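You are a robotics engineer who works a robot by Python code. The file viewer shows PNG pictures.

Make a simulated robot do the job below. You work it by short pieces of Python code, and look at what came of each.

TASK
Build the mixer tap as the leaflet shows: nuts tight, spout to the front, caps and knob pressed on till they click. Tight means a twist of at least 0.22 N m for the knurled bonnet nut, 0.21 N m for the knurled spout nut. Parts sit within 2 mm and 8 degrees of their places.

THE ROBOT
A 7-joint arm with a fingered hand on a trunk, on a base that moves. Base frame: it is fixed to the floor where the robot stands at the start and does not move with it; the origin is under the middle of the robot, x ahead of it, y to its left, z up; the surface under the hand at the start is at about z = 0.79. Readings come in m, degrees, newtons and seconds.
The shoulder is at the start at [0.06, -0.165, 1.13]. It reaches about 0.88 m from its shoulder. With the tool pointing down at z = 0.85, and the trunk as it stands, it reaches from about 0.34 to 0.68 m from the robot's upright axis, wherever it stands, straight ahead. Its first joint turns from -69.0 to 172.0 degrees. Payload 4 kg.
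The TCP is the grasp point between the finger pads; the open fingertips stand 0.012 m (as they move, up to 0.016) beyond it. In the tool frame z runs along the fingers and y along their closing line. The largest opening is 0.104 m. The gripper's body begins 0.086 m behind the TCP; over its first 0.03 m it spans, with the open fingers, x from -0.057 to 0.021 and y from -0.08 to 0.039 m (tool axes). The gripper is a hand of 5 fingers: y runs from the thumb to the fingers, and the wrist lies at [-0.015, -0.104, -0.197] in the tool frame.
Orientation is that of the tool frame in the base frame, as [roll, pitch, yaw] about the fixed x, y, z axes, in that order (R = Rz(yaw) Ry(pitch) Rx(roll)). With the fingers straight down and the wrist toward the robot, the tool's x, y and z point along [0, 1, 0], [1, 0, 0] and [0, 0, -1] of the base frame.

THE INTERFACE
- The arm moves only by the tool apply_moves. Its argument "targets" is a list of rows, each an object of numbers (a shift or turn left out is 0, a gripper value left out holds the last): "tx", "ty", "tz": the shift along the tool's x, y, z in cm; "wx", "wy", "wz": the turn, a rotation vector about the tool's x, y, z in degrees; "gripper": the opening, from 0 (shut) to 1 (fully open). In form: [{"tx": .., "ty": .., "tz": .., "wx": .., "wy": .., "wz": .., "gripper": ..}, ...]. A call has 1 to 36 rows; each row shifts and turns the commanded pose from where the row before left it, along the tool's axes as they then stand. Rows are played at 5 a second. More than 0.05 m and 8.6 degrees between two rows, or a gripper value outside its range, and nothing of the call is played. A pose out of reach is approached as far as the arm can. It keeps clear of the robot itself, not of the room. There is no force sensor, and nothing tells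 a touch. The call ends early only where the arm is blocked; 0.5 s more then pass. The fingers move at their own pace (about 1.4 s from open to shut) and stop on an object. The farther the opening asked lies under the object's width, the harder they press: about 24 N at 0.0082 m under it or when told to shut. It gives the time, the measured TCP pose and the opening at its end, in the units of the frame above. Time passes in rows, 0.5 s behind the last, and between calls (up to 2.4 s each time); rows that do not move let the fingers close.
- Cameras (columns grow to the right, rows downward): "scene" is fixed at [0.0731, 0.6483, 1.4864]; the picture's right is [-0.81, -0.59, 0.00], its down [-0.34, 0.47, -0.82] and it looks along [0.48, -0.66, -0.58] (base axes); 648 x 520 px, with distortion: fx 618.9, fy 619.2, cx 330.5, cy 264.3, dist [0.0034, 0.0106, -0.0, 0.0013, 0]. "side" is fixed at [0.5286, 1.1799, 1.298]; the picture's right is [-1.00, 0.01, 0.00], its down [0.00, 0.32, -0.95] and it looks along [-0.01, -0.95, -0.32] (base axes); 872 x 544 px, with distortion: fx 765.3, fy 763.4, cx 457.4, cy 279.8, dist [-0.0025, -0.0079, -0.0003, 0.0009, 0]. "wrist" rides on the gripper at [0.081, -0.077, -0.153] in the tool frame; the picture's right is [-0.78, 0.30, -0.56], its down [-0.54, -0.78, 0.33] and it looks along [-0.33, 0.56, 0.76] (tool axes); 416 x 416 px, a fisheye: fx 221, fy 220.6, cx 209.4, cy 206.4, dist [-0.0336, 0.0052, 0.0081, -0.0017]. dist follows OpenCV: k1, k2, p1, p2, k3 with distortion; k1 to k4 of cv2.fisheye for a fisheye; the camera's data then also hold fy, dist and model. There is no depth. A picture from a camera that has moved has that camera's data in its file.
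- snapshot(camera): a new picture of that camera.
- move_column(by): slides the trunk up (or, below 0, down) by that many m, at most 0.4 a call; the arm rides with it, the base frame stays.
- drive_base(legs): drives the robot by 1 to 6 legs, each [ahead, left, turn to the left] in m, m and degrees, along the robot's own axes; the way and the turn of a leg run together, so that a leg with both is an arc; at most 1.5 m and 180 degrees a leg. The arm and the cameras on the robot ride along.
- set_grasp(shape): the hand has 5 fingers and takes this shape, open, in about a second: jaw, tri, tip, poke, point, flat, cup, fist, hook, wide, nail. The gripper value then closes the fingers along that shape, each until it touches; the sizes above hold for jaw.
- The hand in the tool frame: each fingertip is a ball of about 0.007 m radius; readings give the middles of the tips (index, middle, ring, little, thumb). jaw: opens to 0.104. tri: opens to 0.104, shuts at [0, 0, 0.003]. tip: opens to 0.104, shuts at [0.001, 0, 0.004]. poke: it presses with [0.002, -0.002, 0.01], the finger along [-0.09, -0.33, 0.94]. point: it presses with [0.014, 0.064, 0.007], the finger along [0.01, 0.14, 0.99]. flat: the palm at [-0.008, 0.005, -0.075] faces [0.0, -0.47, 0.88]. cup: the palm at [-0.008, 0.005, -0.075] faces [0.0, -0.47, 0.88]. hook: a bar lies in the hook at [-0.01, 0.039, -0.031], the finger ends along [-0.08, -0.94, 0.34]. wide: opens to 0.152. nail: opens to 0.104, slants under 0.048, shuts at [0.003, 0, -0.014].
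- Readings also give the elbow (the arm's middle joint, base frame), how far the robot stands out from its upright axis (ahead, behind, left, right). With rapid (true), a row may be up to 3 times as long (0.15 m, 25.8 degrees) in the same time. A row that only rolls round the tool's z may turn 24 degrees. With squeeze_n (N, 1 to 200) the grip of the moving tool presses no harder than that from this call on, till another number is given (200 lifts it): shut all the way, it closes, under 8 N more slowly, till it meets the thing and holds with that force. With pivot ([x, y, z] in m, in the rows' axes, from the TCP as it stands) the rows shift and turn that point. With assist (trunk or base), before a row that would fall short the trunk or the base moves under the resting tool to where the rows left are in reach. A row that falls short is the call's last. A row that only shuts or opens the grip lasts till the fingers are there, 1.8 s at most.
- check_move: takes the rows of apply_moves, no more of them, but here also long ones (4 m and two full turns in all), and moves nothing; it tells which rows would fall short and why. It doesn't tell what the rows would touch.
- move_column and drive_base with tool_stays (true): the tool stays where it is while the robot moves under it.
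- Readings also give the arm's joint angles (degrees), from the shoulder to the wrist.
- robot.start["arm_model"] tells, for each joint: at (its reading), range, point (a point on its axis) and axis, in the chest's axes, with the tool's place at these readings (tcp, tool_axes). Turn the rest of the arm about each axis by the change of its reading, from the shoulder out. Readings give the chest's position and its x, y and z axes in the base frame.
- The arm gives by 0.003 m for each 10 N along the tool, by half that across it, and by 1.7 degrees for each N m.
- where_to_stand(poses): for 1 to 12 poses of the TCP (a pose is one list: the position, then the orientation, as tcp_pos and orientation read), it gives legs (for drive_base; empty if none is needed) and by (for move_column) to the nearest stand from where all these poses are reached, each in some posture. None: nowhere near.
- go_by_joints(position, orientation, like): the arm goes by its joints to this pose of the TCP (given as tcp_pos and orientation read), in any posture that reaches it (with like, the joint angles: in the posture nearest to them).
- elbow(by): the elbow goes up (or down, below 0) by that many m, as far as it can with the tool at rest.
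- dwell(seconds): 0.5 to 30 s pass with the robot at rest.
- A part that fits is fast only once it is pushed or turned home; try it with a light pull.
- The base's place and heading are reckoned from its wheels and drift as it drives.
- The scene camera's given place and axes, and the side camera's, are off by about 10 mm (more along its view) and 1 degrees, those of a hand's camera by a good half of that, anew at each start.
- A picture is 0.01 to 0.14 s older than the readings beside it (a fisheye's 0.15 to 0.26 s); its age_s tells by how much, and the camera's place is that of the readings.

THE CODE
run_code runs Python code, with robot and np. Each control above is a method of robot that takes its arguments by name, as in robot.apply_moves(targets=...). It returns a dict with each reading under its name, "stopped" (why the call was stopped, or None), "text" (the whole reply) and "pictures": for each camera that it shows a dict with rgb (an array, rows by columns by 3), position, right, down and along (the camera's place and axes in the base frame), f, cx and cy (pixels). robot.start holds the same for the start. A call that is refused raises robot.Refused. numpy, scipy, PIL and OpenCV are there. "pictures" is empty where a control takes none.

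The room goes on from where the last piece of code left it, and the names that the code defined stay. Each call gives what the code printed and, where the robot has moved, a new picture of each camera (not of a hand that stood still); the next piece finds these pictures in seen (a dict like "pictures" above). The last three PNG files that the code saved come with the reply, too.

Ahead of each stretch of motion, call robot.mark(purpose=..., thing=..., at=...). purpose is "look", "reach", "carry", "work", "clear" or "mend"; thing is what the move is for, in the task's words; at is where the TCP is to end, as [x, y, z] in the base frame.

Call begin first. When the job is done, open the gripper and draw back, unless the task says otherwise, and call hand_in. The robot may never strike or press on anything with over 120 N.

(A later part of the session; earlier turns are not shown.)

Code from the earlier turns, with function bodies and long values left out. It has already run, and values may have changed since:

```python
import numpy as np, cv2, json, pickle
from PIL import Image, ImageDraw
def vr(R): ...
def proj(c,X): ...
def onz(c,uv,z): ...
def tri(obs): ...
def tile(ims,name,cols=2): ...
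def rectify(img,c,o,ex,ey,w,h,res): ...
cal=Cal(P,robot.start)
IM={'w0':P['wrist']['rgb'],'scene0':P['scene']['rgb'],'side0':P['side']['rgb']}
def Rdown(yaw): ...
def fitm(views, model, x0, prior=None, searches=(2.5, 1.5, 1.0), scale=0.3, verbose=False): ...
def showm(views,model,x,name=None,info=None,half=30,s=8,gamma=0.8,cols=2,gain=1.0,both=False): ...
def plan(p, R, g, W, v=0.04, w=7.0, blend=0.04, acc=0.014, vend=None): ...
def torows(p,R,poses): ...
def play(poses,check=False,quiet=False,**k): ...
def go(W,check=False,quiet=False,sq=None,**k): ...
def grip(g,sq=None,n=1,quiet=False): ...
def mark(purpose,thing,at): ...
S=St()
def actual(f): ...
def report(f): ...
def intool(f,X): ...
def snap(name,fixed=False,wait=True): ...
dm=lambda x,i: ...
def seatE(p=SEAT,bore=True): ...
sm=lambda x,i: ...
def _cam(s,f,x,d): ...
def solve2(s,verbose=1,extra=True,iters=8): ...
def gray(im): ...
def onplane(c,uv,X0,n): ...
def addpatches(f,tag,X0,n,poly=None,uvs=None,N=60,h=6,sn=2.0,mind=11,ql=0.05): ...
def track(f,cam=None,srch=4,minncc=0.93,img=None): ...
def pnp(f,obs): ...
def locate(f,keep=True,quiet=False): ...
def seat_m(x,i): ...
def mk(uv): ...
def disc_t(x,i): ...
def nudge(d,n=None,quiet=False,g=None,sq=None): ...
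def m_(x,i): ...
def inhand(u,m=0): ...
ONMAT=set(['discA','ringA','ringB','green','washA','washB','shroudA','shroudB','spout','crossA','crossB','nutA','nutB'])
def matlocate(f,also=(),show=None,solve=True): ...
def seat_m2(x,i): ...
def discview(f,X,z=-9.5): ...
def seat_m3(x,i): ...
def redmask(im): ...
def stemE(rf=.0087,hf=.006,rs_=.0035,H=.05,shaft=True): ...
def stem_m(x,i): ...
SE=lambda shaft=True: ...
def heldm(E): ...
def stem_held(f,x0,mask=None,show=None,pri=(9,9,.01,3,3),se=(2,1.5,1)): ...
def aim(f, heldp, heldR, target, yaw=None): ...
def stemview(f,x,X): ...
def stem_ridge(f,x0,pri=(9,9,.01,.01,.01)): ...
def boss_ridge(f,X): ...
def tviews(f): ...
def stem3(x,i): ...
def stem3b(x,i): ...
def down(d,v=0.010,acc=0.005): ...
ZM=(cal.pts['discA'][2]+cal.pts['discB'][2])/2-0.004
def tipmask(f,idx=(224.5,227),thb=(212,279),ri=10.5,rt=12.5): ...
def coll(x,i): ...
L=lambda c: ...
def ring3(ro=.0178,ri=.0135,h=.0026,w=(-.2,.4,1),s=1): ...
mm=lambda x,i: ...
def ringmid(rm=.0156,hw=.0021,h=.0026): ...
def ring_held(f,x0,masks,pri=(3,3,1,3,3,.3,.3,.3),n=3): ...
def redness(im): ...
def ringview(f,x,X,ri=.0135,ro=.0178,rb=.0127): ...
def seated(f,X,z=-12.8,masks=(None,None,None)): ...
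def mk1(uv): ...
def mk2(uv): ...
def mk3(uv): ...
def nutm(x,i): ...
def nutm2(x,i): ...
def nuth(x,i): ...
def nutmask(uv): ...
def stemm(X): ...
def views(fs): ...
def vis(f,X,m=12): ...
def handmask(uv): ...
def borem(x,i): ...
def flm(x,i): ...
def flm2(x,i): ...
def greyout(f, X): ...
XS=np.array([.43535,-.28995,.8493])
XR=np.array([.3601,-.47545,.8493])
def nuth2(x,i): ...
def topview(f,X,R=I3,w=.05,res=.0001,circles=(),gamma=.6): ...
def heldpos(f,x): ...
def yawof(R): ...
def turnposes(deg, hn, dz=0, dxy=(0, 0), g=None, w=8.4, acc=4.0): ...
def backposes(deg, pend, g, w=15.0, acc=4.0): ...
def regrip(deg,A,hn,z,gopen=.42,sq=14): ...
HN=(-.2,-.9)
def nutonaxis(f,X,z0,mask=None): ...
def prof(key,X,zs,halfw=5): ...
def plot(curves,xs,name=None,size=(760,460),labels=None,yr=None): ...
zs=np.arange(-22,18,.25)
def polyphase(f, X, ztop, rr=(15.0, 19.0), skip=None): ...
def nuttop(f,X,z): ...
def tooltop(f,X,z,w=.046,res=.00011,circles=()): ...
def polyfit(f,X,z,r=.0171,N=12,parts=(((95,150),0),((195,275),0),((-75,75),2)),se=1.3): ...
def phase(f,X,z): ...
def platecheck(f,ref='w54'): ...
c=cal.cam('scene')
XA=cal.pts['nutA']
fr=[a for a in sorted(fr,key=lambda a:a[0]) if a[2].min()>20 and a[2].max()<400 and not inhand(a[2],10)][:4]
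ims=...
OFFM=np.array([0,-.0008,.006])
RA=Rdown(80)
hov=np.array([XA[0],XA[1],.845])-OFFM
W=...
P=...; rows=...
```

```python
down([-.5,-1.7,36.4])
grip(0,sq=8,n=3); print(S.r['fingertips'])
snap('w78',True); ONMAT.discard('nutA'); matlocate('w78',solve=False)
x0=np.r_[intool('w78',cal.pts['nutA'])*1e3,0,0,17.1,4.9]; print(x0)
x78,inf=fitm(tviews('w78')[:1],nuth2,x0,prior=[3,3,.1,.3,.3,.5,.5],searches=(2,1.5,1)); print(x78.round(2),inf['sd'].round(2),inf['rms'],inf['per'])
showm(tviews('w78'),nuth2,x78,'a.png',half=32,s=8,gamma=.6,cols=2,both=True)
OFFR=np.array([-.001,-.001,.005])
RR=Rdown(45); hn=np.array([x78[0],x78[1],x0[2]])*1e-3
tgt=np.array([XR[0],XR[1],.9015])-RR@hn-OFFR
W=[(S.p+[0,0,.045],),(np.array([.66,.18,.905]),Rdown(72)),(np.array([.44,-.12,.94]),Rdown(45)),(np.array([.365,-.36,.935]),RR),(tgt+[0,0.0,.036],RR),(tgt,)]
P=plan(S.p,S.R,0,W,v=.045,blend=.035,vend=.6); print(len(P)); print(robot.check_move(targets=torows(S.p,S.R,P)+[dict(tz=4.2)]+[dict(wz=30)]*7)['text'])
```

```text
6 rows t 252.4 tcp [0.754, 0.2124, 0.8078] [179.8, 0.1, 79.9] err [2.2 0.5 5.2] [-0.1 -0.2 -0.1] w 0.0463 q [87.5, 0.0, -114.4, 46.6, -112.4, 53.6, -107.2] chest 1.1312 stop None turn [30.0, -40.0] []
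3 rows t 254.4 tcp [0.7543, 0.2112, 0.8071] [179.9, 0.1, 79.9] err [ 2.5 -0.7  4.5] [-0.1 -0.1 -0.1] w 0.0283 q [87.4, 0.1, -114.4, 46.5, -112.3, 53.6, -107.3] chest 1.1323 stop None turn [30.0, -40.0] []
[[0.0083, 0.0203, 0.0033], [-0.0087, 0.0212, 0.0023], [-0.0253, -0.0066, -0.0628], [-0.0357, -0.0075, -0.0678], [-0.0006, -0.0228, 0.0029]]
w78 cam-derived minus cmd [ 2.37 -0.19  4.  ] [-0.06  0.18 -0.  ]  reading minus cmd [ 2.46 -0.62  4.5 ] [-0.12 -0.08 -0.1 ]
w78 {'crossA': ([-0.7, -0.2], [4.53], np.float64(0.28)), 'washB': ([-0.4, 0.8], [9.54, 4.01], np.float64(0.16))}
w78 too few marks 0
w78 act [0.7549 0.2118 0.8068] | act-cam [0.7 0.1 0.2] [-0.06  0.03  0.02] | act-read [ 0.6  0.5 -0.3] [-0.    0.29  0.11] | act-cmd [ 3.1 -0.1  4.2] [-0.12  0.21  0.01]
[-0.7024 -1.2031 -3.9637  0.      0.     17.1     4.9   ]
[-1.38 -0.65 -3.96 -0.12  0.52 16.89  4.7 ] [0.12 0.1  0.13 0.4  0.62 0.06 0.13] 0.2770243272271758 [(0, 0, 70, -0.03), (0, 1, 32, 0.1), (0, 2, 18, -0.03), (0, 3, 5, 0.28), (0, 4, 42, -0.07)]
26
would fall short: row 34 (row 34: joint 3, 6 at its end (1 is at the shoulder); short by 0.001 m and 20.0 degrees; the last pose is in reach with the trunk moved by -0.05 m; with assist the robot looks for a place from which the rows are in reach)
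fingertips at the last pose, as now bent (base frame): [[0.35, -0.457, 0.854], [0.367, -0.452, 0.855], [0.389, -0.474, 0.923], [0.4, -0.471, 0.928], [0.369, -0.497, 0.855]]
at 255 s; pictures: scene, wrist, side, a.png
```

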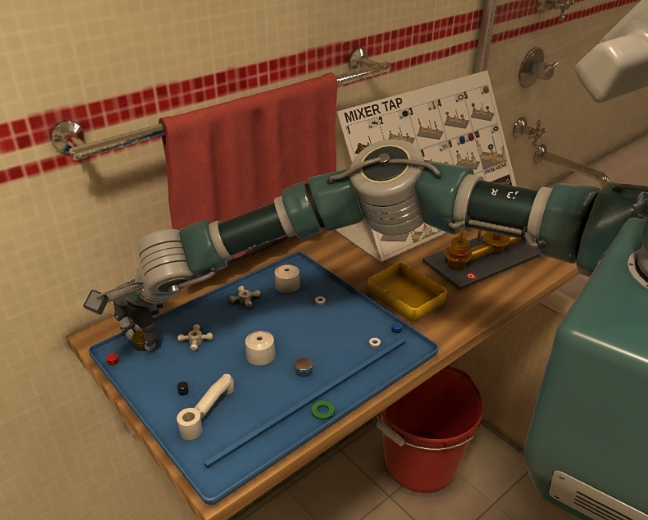

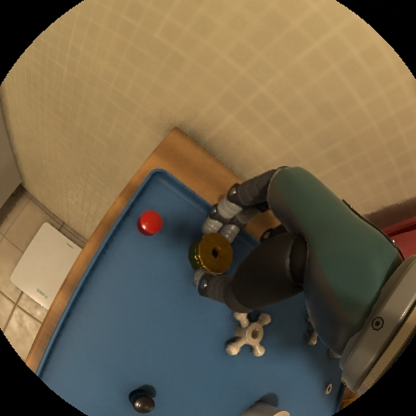

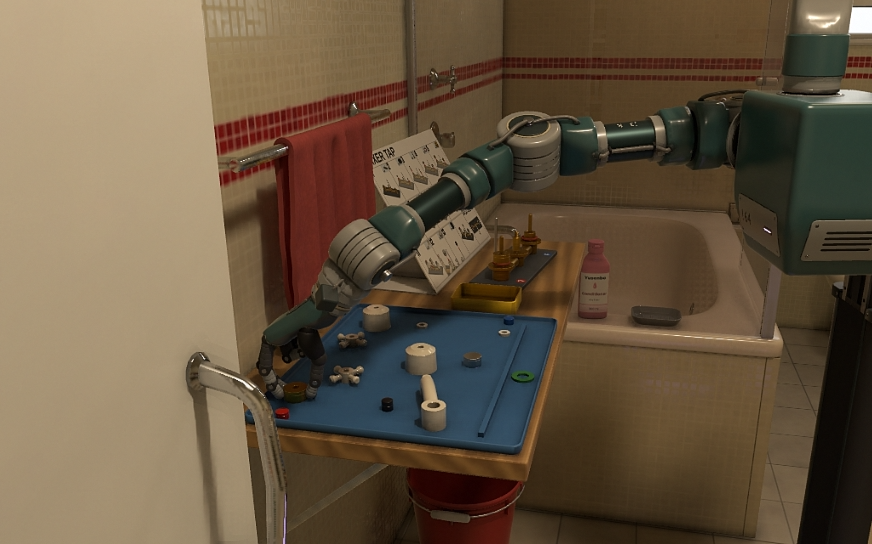

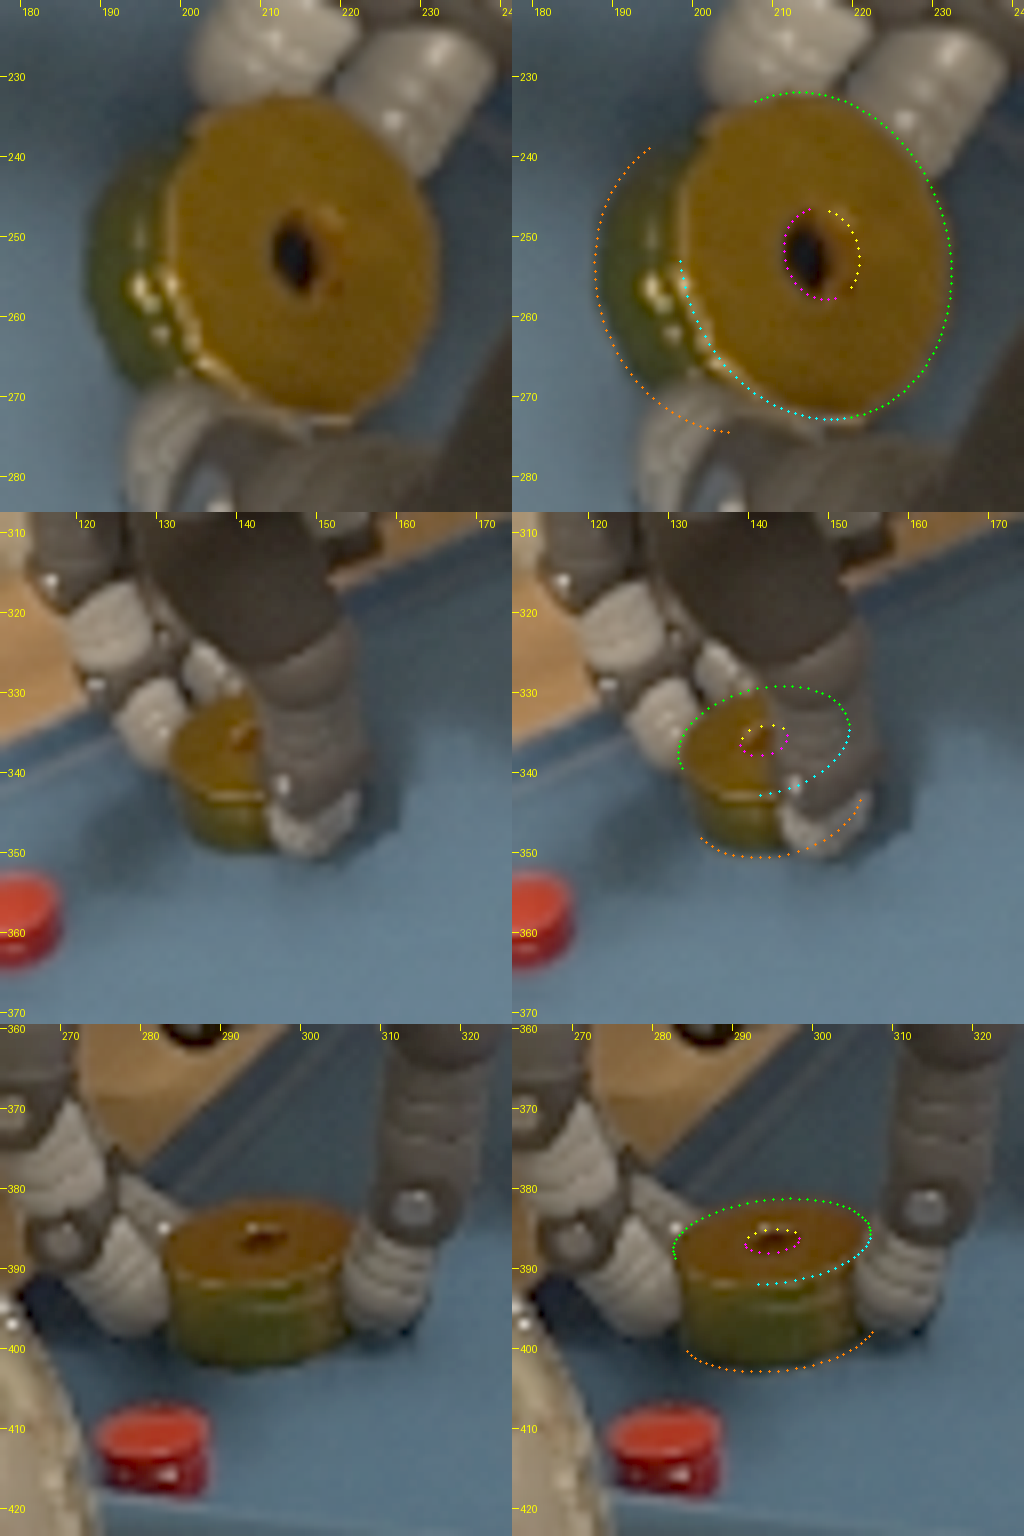

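```python
mark('carry','bonnet nut',[XR[0],XR[1],.857])
play(P)
snap('w79',True); locate('w79'); report('w79')
x79,inf=fitm(tviews('w79')[:1],nuth2,x78,prior=[3,3,.1,.3,.3,.5,.5],searches=(1.5,1,1)); print(x79.round(2),inf['sd'].round(2),inf['rms'])
print((heldpos('w79',x79)-XR)*1e3,(heldpos('w79',x78)-XR)*1e3)
tile(showm(tviews('w79'),nuth2,x79,half=32,s=8,gamma=.6,both=True),'a.png',2)
def stemtop(fs,X,z=40.0):
    V=views(fs); m0=stemm(X); m=lambda x,i:m0([x[0],x[1],z,x[2],x[3],x[4]],i)
    x,inf=fitm(V,m,[0,0,0,0,3.95],prior=[2,2,.3,.3,.2],searches=(1.5,1.2,1)); print('stem',x.round(2),inf['sd'].round(2),round(inf['rms'],2)); return x,showm(V,m,x,half=20,s=8,gamma=.6)
xr,ims=stemtop(['w50','w49','w48','w60','w63','w66','w69','w70'],XR); tile(ims,'b.png',4)
```

```text
26 rows t 261.1 tcp [0.3632, -0.4746, 0.8999] [179.8, 0.0, 44.8] err [ 0.7 -0.7  7.4] [-0.1 -0.1 -0.2] w 0.0267 q [125.2, 115.3, -115.3, 100.0, -123.5, 67.8, -145.7] chest 1.1331 stop None turn [180.0, -20.0] []
w79 cam-derived minus cmd [ 1.95 -0.68  7.82] [-0.23 -0.01 -0.1 ]  reading minus cmd [ 0.66 -0.67  7.36] [-0.14 -0.14 -0.2 ]
w79 marks 92 rms 0.045 dp [-0.75  0.24  0.11  0.07 -0.07  0.01]
w79 act [ 0.3631 -0.4744  0.9002] | act-cam [-1.4  0.2 -0.1] [ 0.07 -0.07  0.01] | act-read [-0.1  0.2  0.3] [-0.02  0.07  0.11] | act-cmd [ 0.6 -0.4  7.7] [-0.16 -0.07 -0.09]
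[-1.4  -0.35 -3.97 -1.13  0.5  16.64  4.79] [0.11 0.1  0.13 0.69 0.34 0.07 0.11] 0.29122137797497816
[ 1.7444  0.3528 54.909 ] [ 1.5474  0.5748 54.906 ]
stem [-0.73 -1.22 -0.36 -1.22  3.86] [0.08 0.12 0.17 0.21 0.03] 0.33
at 262 s; pictures: scene, wrist, side, a.png, b.png
```

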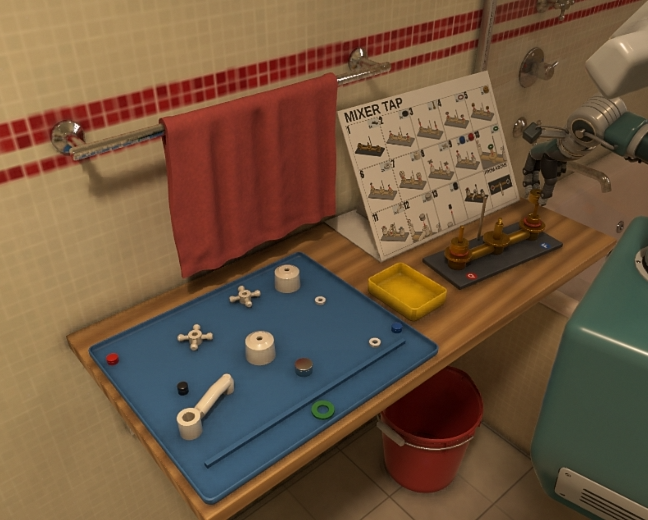

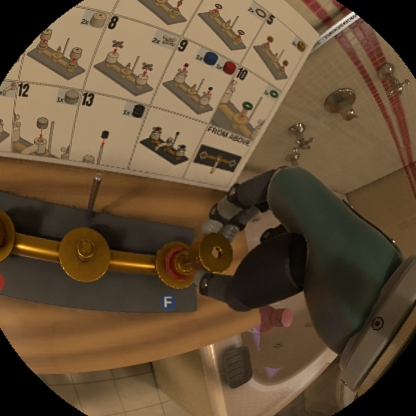

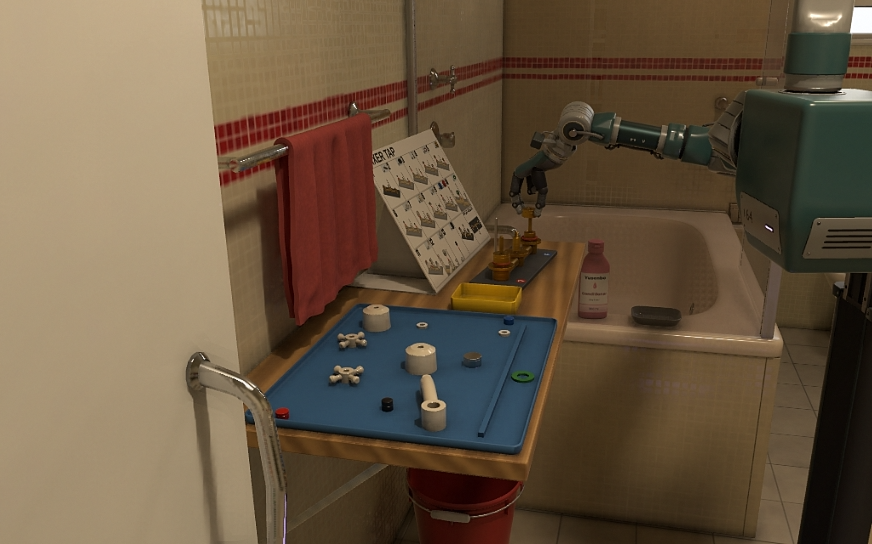

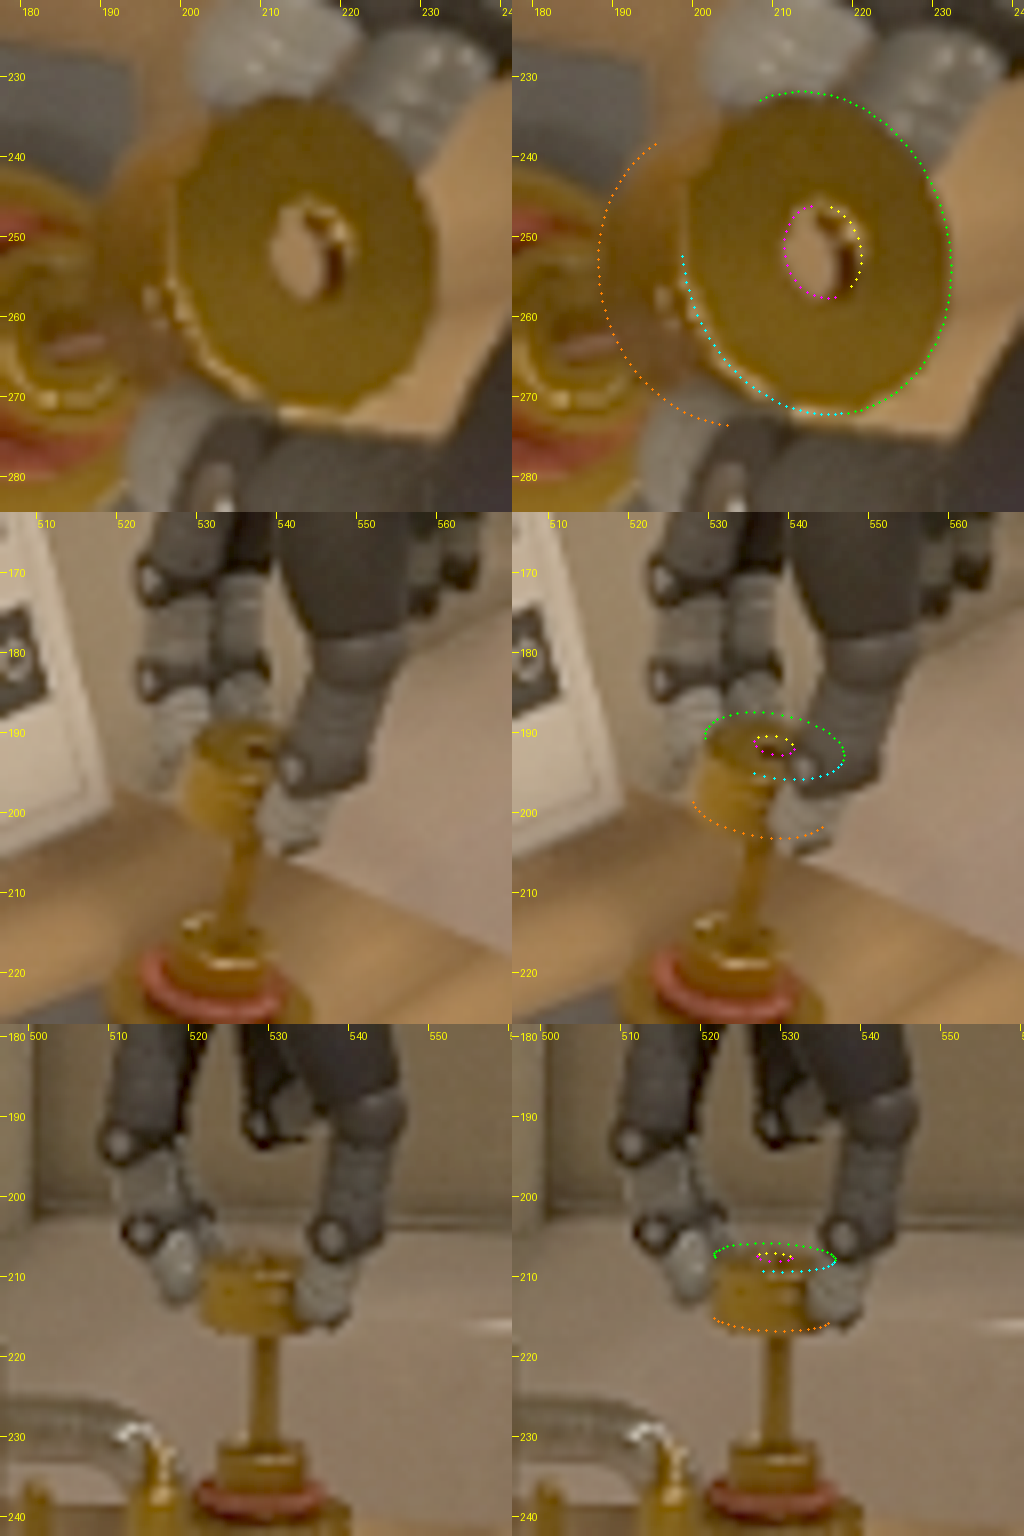

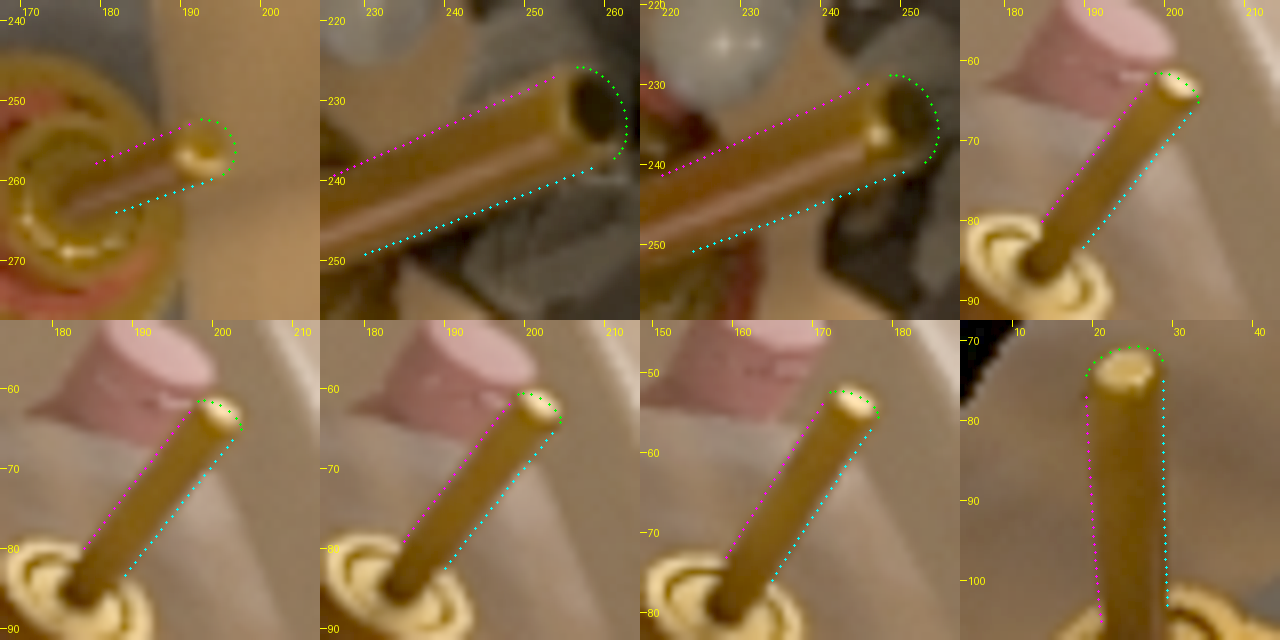

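```python
p=S.p.copy(); d=np.array([-.0020,-.0010,0])
play([(p+d*.6+[0,0,-.001],S.R,0),(p+d+[0,0,-.004],S.R,0),(p+d+[0,0,-.007],S.R,0),(p+d+[0,0,-.010],S.R,0),(p+d+[0,0,-.013],S.R,0),(p+d+[0,0,-.015],S.R,0)])
snap('w80',True); locate('w80'); report('w80'); print((heldpos('w80',x79)-XR)*1e3)
tile(showm(tviews('w80'),nuth,x79,half=32,s=8,gamma=.6,both=True),'a.png',2)
```

```text
6 rows t 263.3 tcp [0.3612, -0.474, 0.8855] [179.7, 0.1, 44.9] err [0.7 0.9 8. ] [-0.3 -0.1 -0.1] w 0.0265 q [124.3, 115.7, -117.1, 99.6, -124.1, 65.2, -145.0] chest 1.1331 stop None turn [180.0, -20.0] []
w80 cam-derived minus cmd [1.98 0.37 6.91] [-0.18 -0.06 -0.06]  reading minus cmd [0.76 0.83 7.86] [-0.21 -0.07 -0.2 ]
w80 marks 91 rms 0.038 dp [-0.34 -1.04 -0.19 -0.   -0.04 -0.02]
w80 act [ 0.3616 -0.4754  0.8847] | act-cam [-0.9 -0.8  0.3] [-0.   -0.04 -0.02] | act-read [ 0.3 -1.3 -0.7] [ 0.03 -0.03  0.12] | act-cmd [ 1.  -0.4  7.2] [-0.18 -0.1  -0.08]
[ 0.2267 -0.6533 39.4001]
at 264 s; pictures: scene, wrist, side, a.png
```

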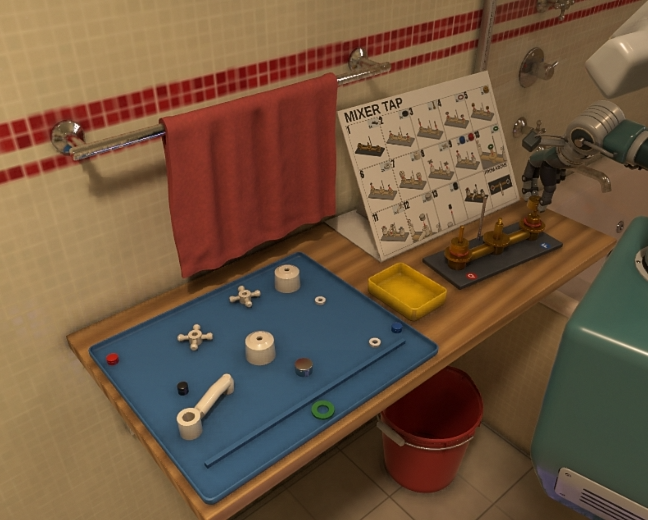

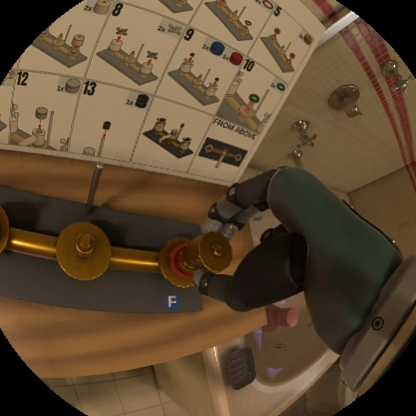

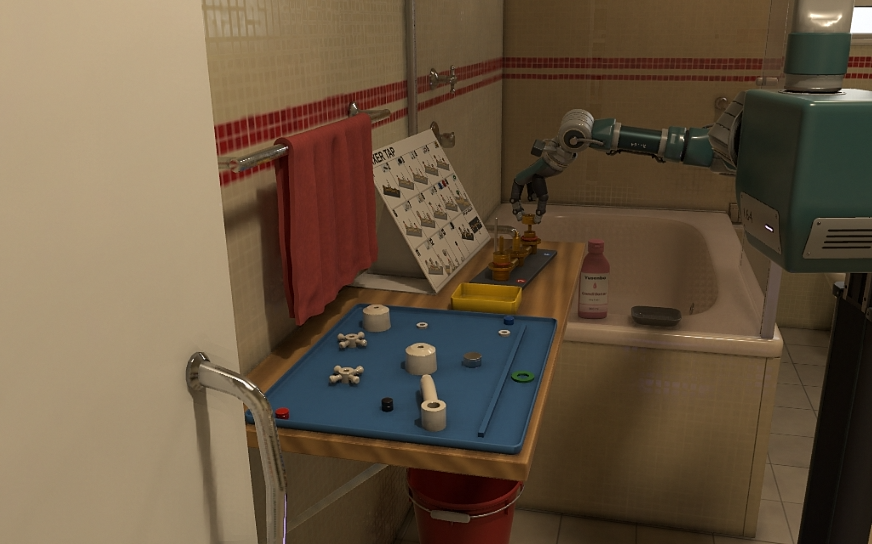

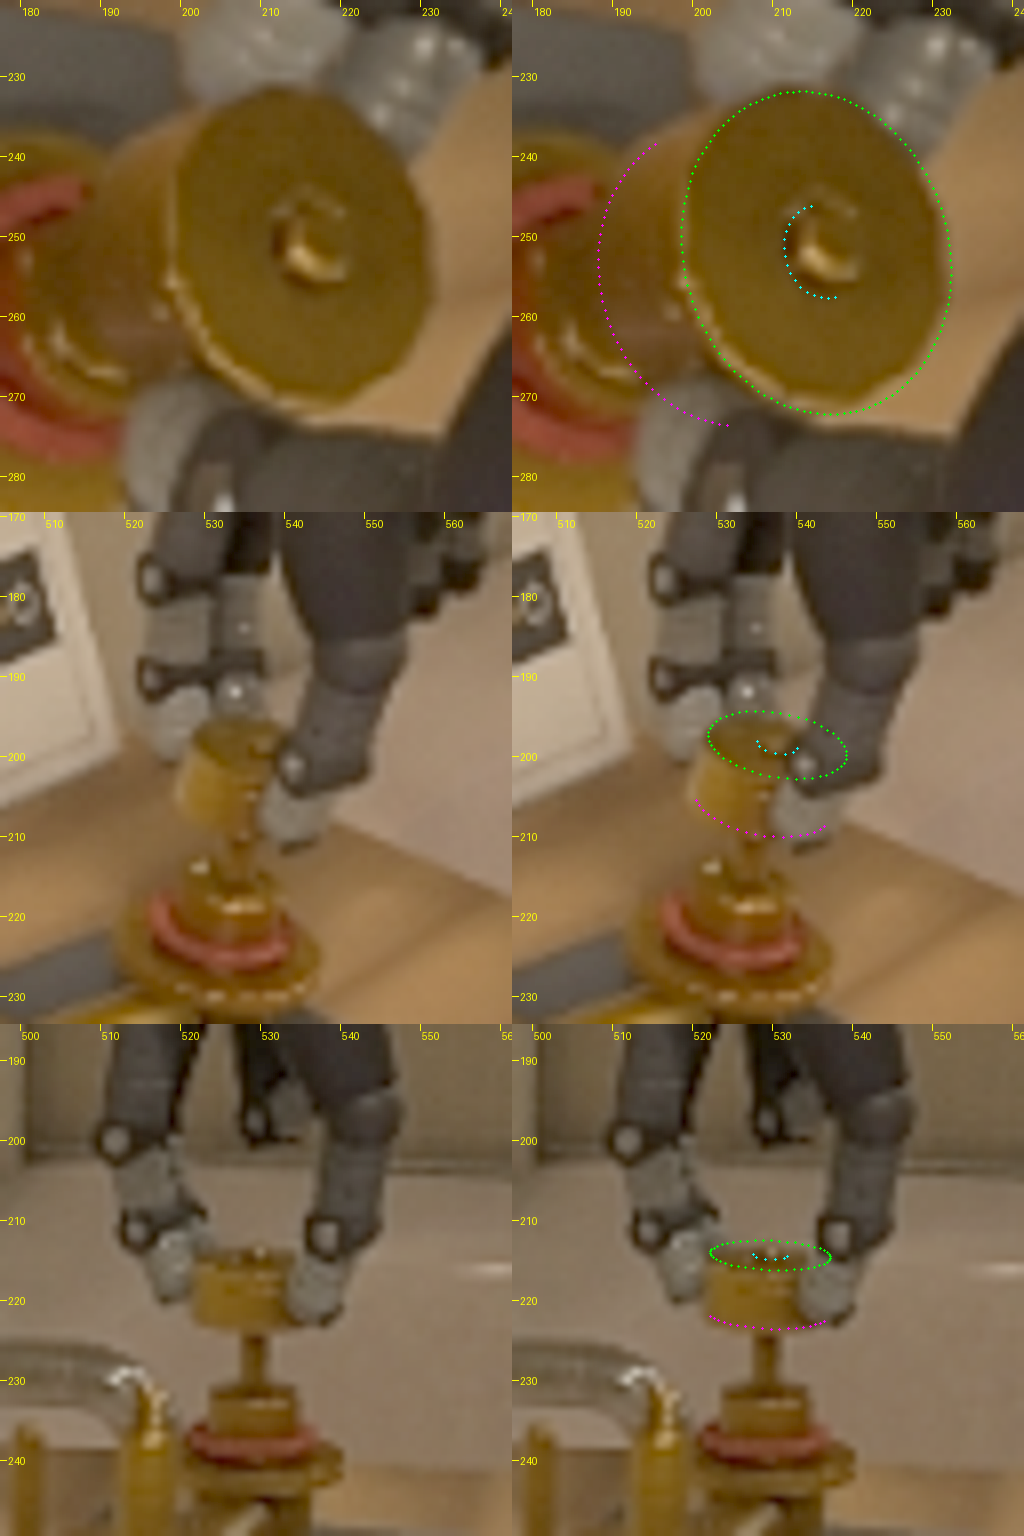

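```python
p=S.p.copy(); d=np.array([-.0008,.0005,0])
go([(p+d+[0,0,-.012],),(p+d+[0,0,-.0297],)],v=.007,acc=.004,vend=.3)
snap('w81',True); locate('w81'); report('w81'); print((heldpos('w81',x79)-XR)*1e3)
tile(showm(tviews('w81'),nuth,x79,half=32,s=8,gamma=.6,both=True),'a.png',2)
```

```text
8 rows t 265.5 tcp [0.3603, -0.4749, 0.8567] [179.6, 0.0, 45.0] err [ 0.6 -0.5  8.9] [-0.3 -0.3  0. ] w 0.0288 q [124.6, 116.3, -121.7, 98.8, -125.9, 60.9, -143.4] chest 1.1332 stop None turn [190.0, -20.0] []
w81 cam-derived minus cmd [ 1.23 -0.26  8.43] [-0.19 -0.07 -0.09]  reading minus cmd [ 0.66 -0.47  8.86] [-0.14 -0.28 -0.1 ]
w81 marks 83 rms 0.035 dp [ 0.14  0.19  0.08 -0.04 -0.12  0.04]
w81 act [ 0.3608 -0.4746  0.8566] | act-cam [-0.1  0.1  0.3] [-0.04 -0.12  0.04] | act-read [ 0.4  0.3 -0.1] [-0.08  0.09  0.05] | act-cmd [ 1.1 -0.2  8.7] [-0.23 -0.19 -0.05]
[-0.5346  0.114  11.2309]
at 266 s; pictures: scene, wrist, side, a.png
```

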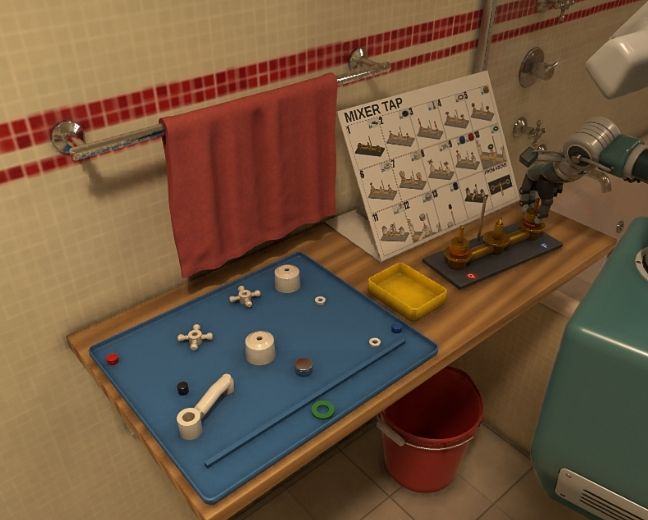

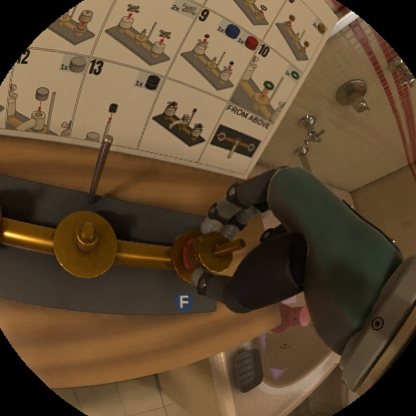

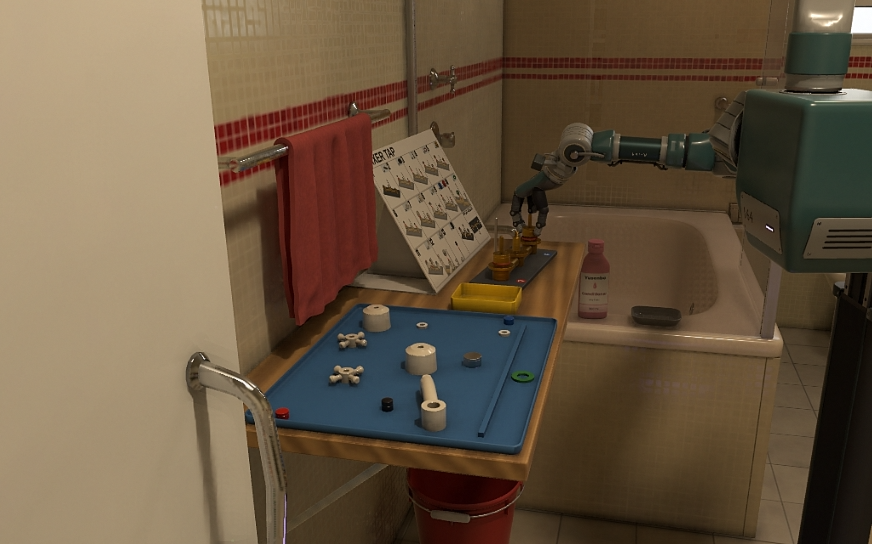

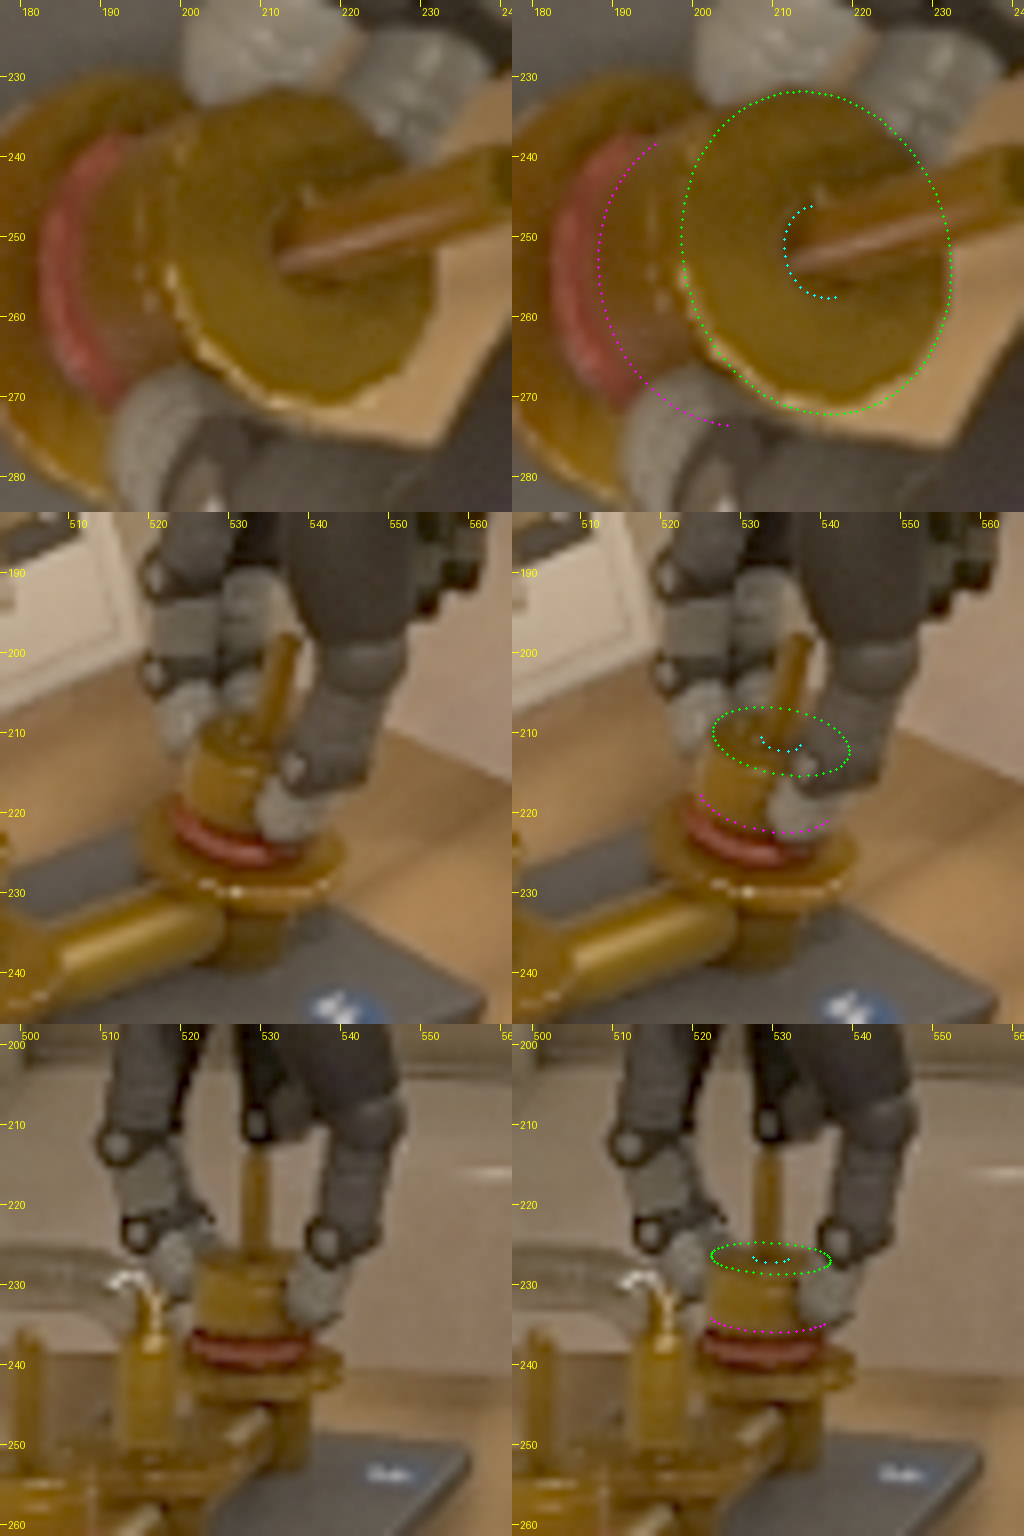

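```python
h=intool('w81',XR)*1e3; print(h)
HN=(-.8,0.0)
mark('work','bonnet nut',[XR[0],XR[1],.853])
P=turnposes(165,HN,dz=-0.9,dxy=(0,0)); c=play(P,check=True)
if 'every row is in reach' in c['text']:
    play(P,squeeze_n=8)
    snap('w82',True); locate('w82'); report('w82'); print(S.r['fingertips']); phase('w81',XR,11.2); phase('w82',XR,10.5); print(intool('w82',XR)*1e3)
    F=['w81','w82']; tile([plot([prof(k+f,XR,zs)[:,1] for f in F],zs,labels=F) for k in('side','scene')],'b.png',2)
```

```text
[-1.0991  0.0495  7.2675]
check: every row is in reach
fingertips at the last pose, as now bent (base frame): [[0.338, -0.474, 0.851], [0.346, -0.458, 0.851], [0.376, -0.456, 0.92], [0.383, -0.447, 0.926], [0.378, -0.488, 0.852]]
22 rows t 270.9 tcp [0.3609, -0.4771, 0.8563] [179.8, -0.2, -120.3] err [ 2.1 -1.4  9.4] [-0.1  0.3 -0.3] w 0.0292 q [90.4, 67.3, -117.1, 32.6, -72.1, 112.7, -7.7] chest 1.1338 stop None turn [20.0, -180.0] []
w82 cam-derived minus cmd [-0.39 -1.3   8.94] [-0.17  0.2  -0.16]  reading minus cmd [ 2.13 -1.31  9.46] [-0.07  0.27 -0.3 ]
w82 marks 20 rms 0.092 dp [ 0.71 -0.36 -0.5   0.06  0.01  0.01]
w82 act [ 0.3603 -0.4774  0.8556] | act-cam [ 2.  -0.4 -0.2] [0.06 0.01 0.01] | act-read [-0.6 -0.4 -0.8] [-0.04 -0.06  0.15] | act-cmd [ 1.6 -1.7  8.7] [-0.11  0.21 -0.15]
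[[0.0091, 0.0199, 0.0043], [-0.0076, 0.0219, 0.0042], [-0.0252, -0.0038, -0.0653], [-0.0372, -0.0047, -0.0719], [-0.0001, -0.0214, 0.003]]
w81 yaw 45.0 world phase 17.6  rel hand 2.6  amp 0.22 err 0.17 n 163
w82 yaw -120.1 world phase 5.8  rel hand 6.0  amp 0.15 err 0.18 n 136
[-1.5433  1.1532  6.3334]
at 271 s; pictures: scene, wrist, side, b.png
```

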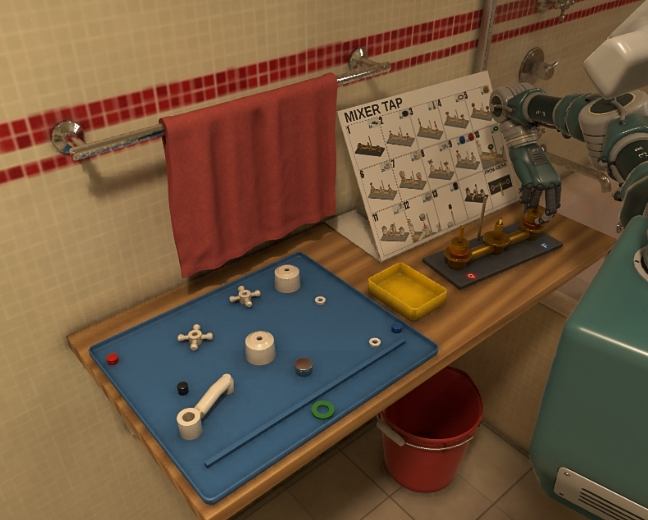

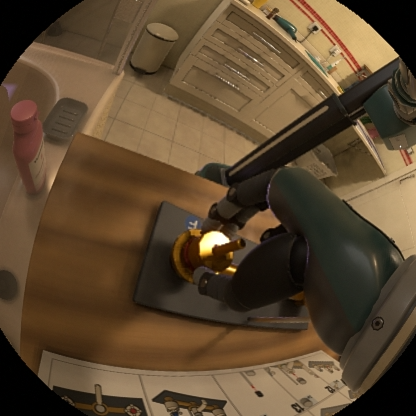

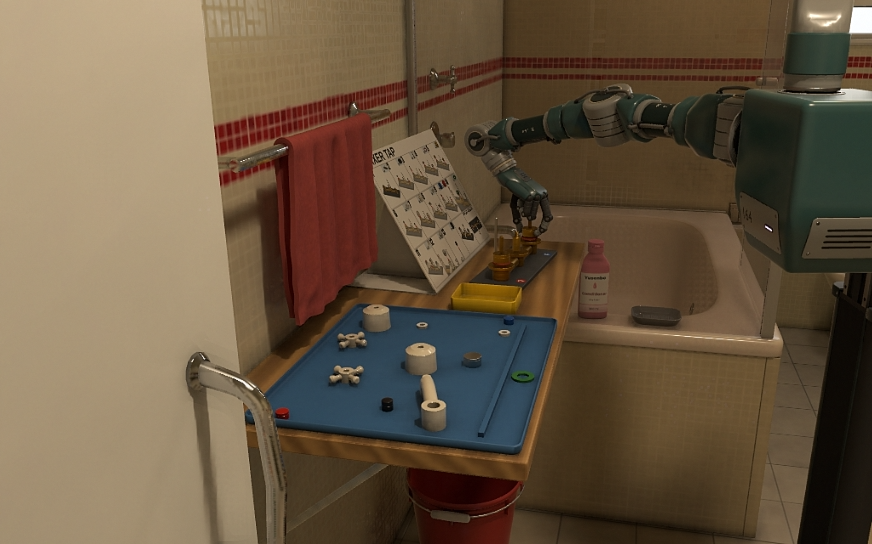

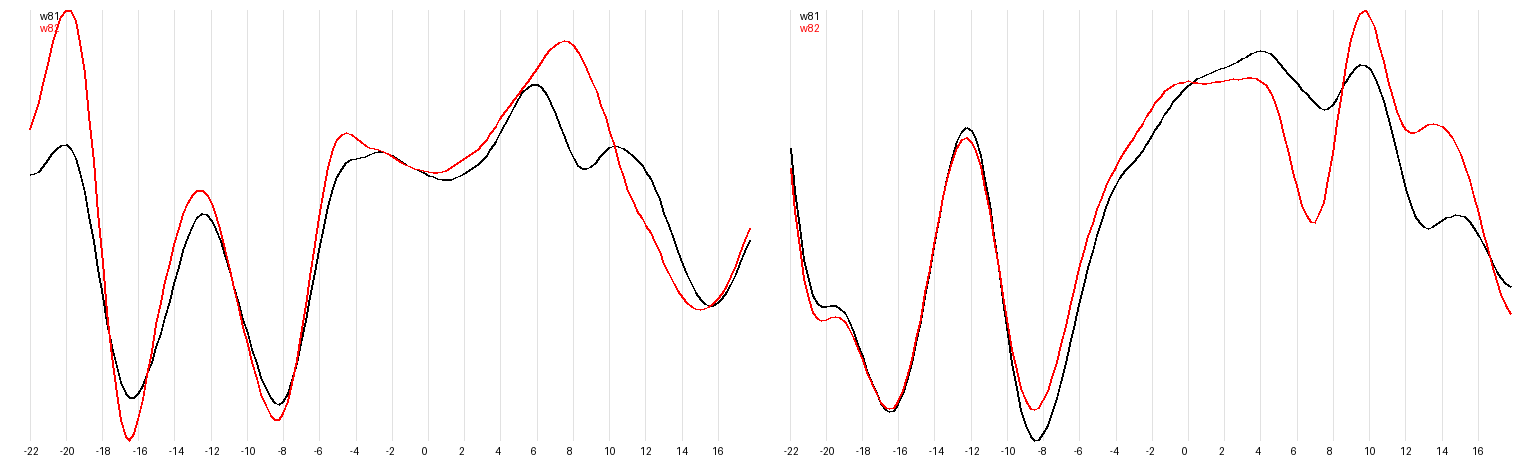

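```python
AR=XR-np.array([.0011,-.0003,0]); HN=(-.3,-.4)
tot=165; k=83
def cycle(deg,turn,tot,k,zoff,sq=8):
    top=11.2-1.5*tot/360
    regrip(deg,AR,HN,XR[2]+(top-4.4-zoff)*1e-3,sq=sq)
    play(turnposes(turn,HN,dz=-1.5*turn/360,dxy=np.array([-.2,.9])*turn/165),squeeze_n=sq)
    f='w%d'%k; snap(f,True); locate(f); report(f); print(S.r['fingertips'],intool(f,XR)*1e3); phase(f,XR,top-1.5*turn/360)
    return tot+turn,k+1
tot,k=cycle(165,165,tot,k,7.6)
tot,k=cycle(165,165,tot,k,7.6)
F=['w81','w82','w83','w84']; tile([plot([prof(c+f,XR,zs)[:,1] for f in F],zs,labels=F) for c in('side','scene')],'b.png',2); platecheck('w84')
```

```text
17 rows t 277.3 tcp [0.3609, -0.4749, 0.8564] [180.0, 0.0, 45.0] err [1.4 0.3 8.6] [-0. -0.  0.] w 0.0269 q [109.7, 112.7, -114.8, 98.3, -122.1, 54.4, -138.8] chest 1.1359 stop None turn [180.0, -20.0] []
22 rows t 282.0 tcp [0.3594, -0.4746, 0.8559] [179.8, 0.0, -120.0] err [ 1.1 -0.3  8.8] [0.1 0.2 0. ] w 0.0271 q [91.5, 67.7, -119.1, 33.9, -70.9, 112.2, -7.4] chest 1.1351 stop None turn [20.0, -180.0] []
w83 cam-derived minus cmd [-1.01 -1.27  8.7 ] [-0.13 -0.06  0.04]  reading minus cmd [ 1.2  -0.49  8.77] [-0.05 -0.09  0.  ]
w83 marks 24 rms 0.078 dp [ 1.31 -0.4  -0.44  0.11  0.07  0.13]
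w83 act [ 0.3597 -0.4756  0.8554] | act-cam [ 2.4 -0.  -0.4] [0.11 0.07 0.13] | act-read [ 0.2 -0.8 -0.5] [0.03 0.1  0.17] | act-cmd [ 1.4 -1.3  8.3] [-0.02  0.01  0.17]
[[0.0091, 0.0199, 0.0043], [-0.0094, 0.0201, 0.0042], [-0.0248, -0.0043, -0.0653], [-0.0373, -0.0061, -0.0705], [0.0, -0.0227, 0.0032]] [-0.3216 -0.2734  6.1211]
w83 yaw -119.8 world phase 20.4  rel hand 20.2  amp 0.12 err 0.20 n 158
17 rows t 288.0 tcp [0.361, -0.4761, 0.8569] [-179.9, 0.1, 44.8] err [ 1.5 -0.9  9.8] [ 0.   0.1 -0.2] w 0.0277 q [105.2, 111.9, -112.0, 98.4, -121.2, 53.4, -137.4] chest 1.1338 stop None turn [180.0, -20.0] []
22 rows t 292.8 tcp [0.3599, -0.4752, 0.856] [179.6, -0.2, -120.4] err [ 1.6 -0.9  9.6] [ 0.   0.4 -0.4] w 0.027 q [90.6, 67.8, -116.9, 33.8, -72.2, 112.8, -6.9] chest 1.1343 stop None turn [20.0, -180.0] []
w84 cam-derived minus cmd [ 0.44 -0.21 10.09] [-0.07  0.34 -0.18]  reading minus cmd [ 1.5  -0.89  9.56] [-0.02  0.36 -0.4 ]
w84 marks 22 rms 0.085 dp [ 0.09 -0.58 -0.67  0.08 -0.04 -0.01]
w84 act [ 0.3594 -0.4754  0.8556] | act-cam [ 0.6 -0.9 -0.9] [ 0.08 -0.04 -0.01] | act-read [-0.4 -0.2 -0.4] [ 0.03 -0.06  0.21] | act-cmd [ 1.1 -1.1  9.2] [ 0.01  0.3  -0.19]
[[0.0088, 0.019, 0.0034], [-0.008, 0.0201, 0.0049], [-0.0248, -0.0045, -0.0652], [-0.0369, -0.0054, -0.0695], [0.0006, -0.0221, 0.0033]] [-0.3811 -0.671   6.2922]
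w84 yaw -120.2 world phase 10.7  rel hand 10.9  amp 0.19 err 0.17 n 161
plate shift px [('C', np.float64(0.01), np.float64(-0.0), 1.0), ('F', np.float64(-0.03), np.float64(-0.11), 0.93)]
at 293 s; pictures: scene, wrist, side, b.png
```

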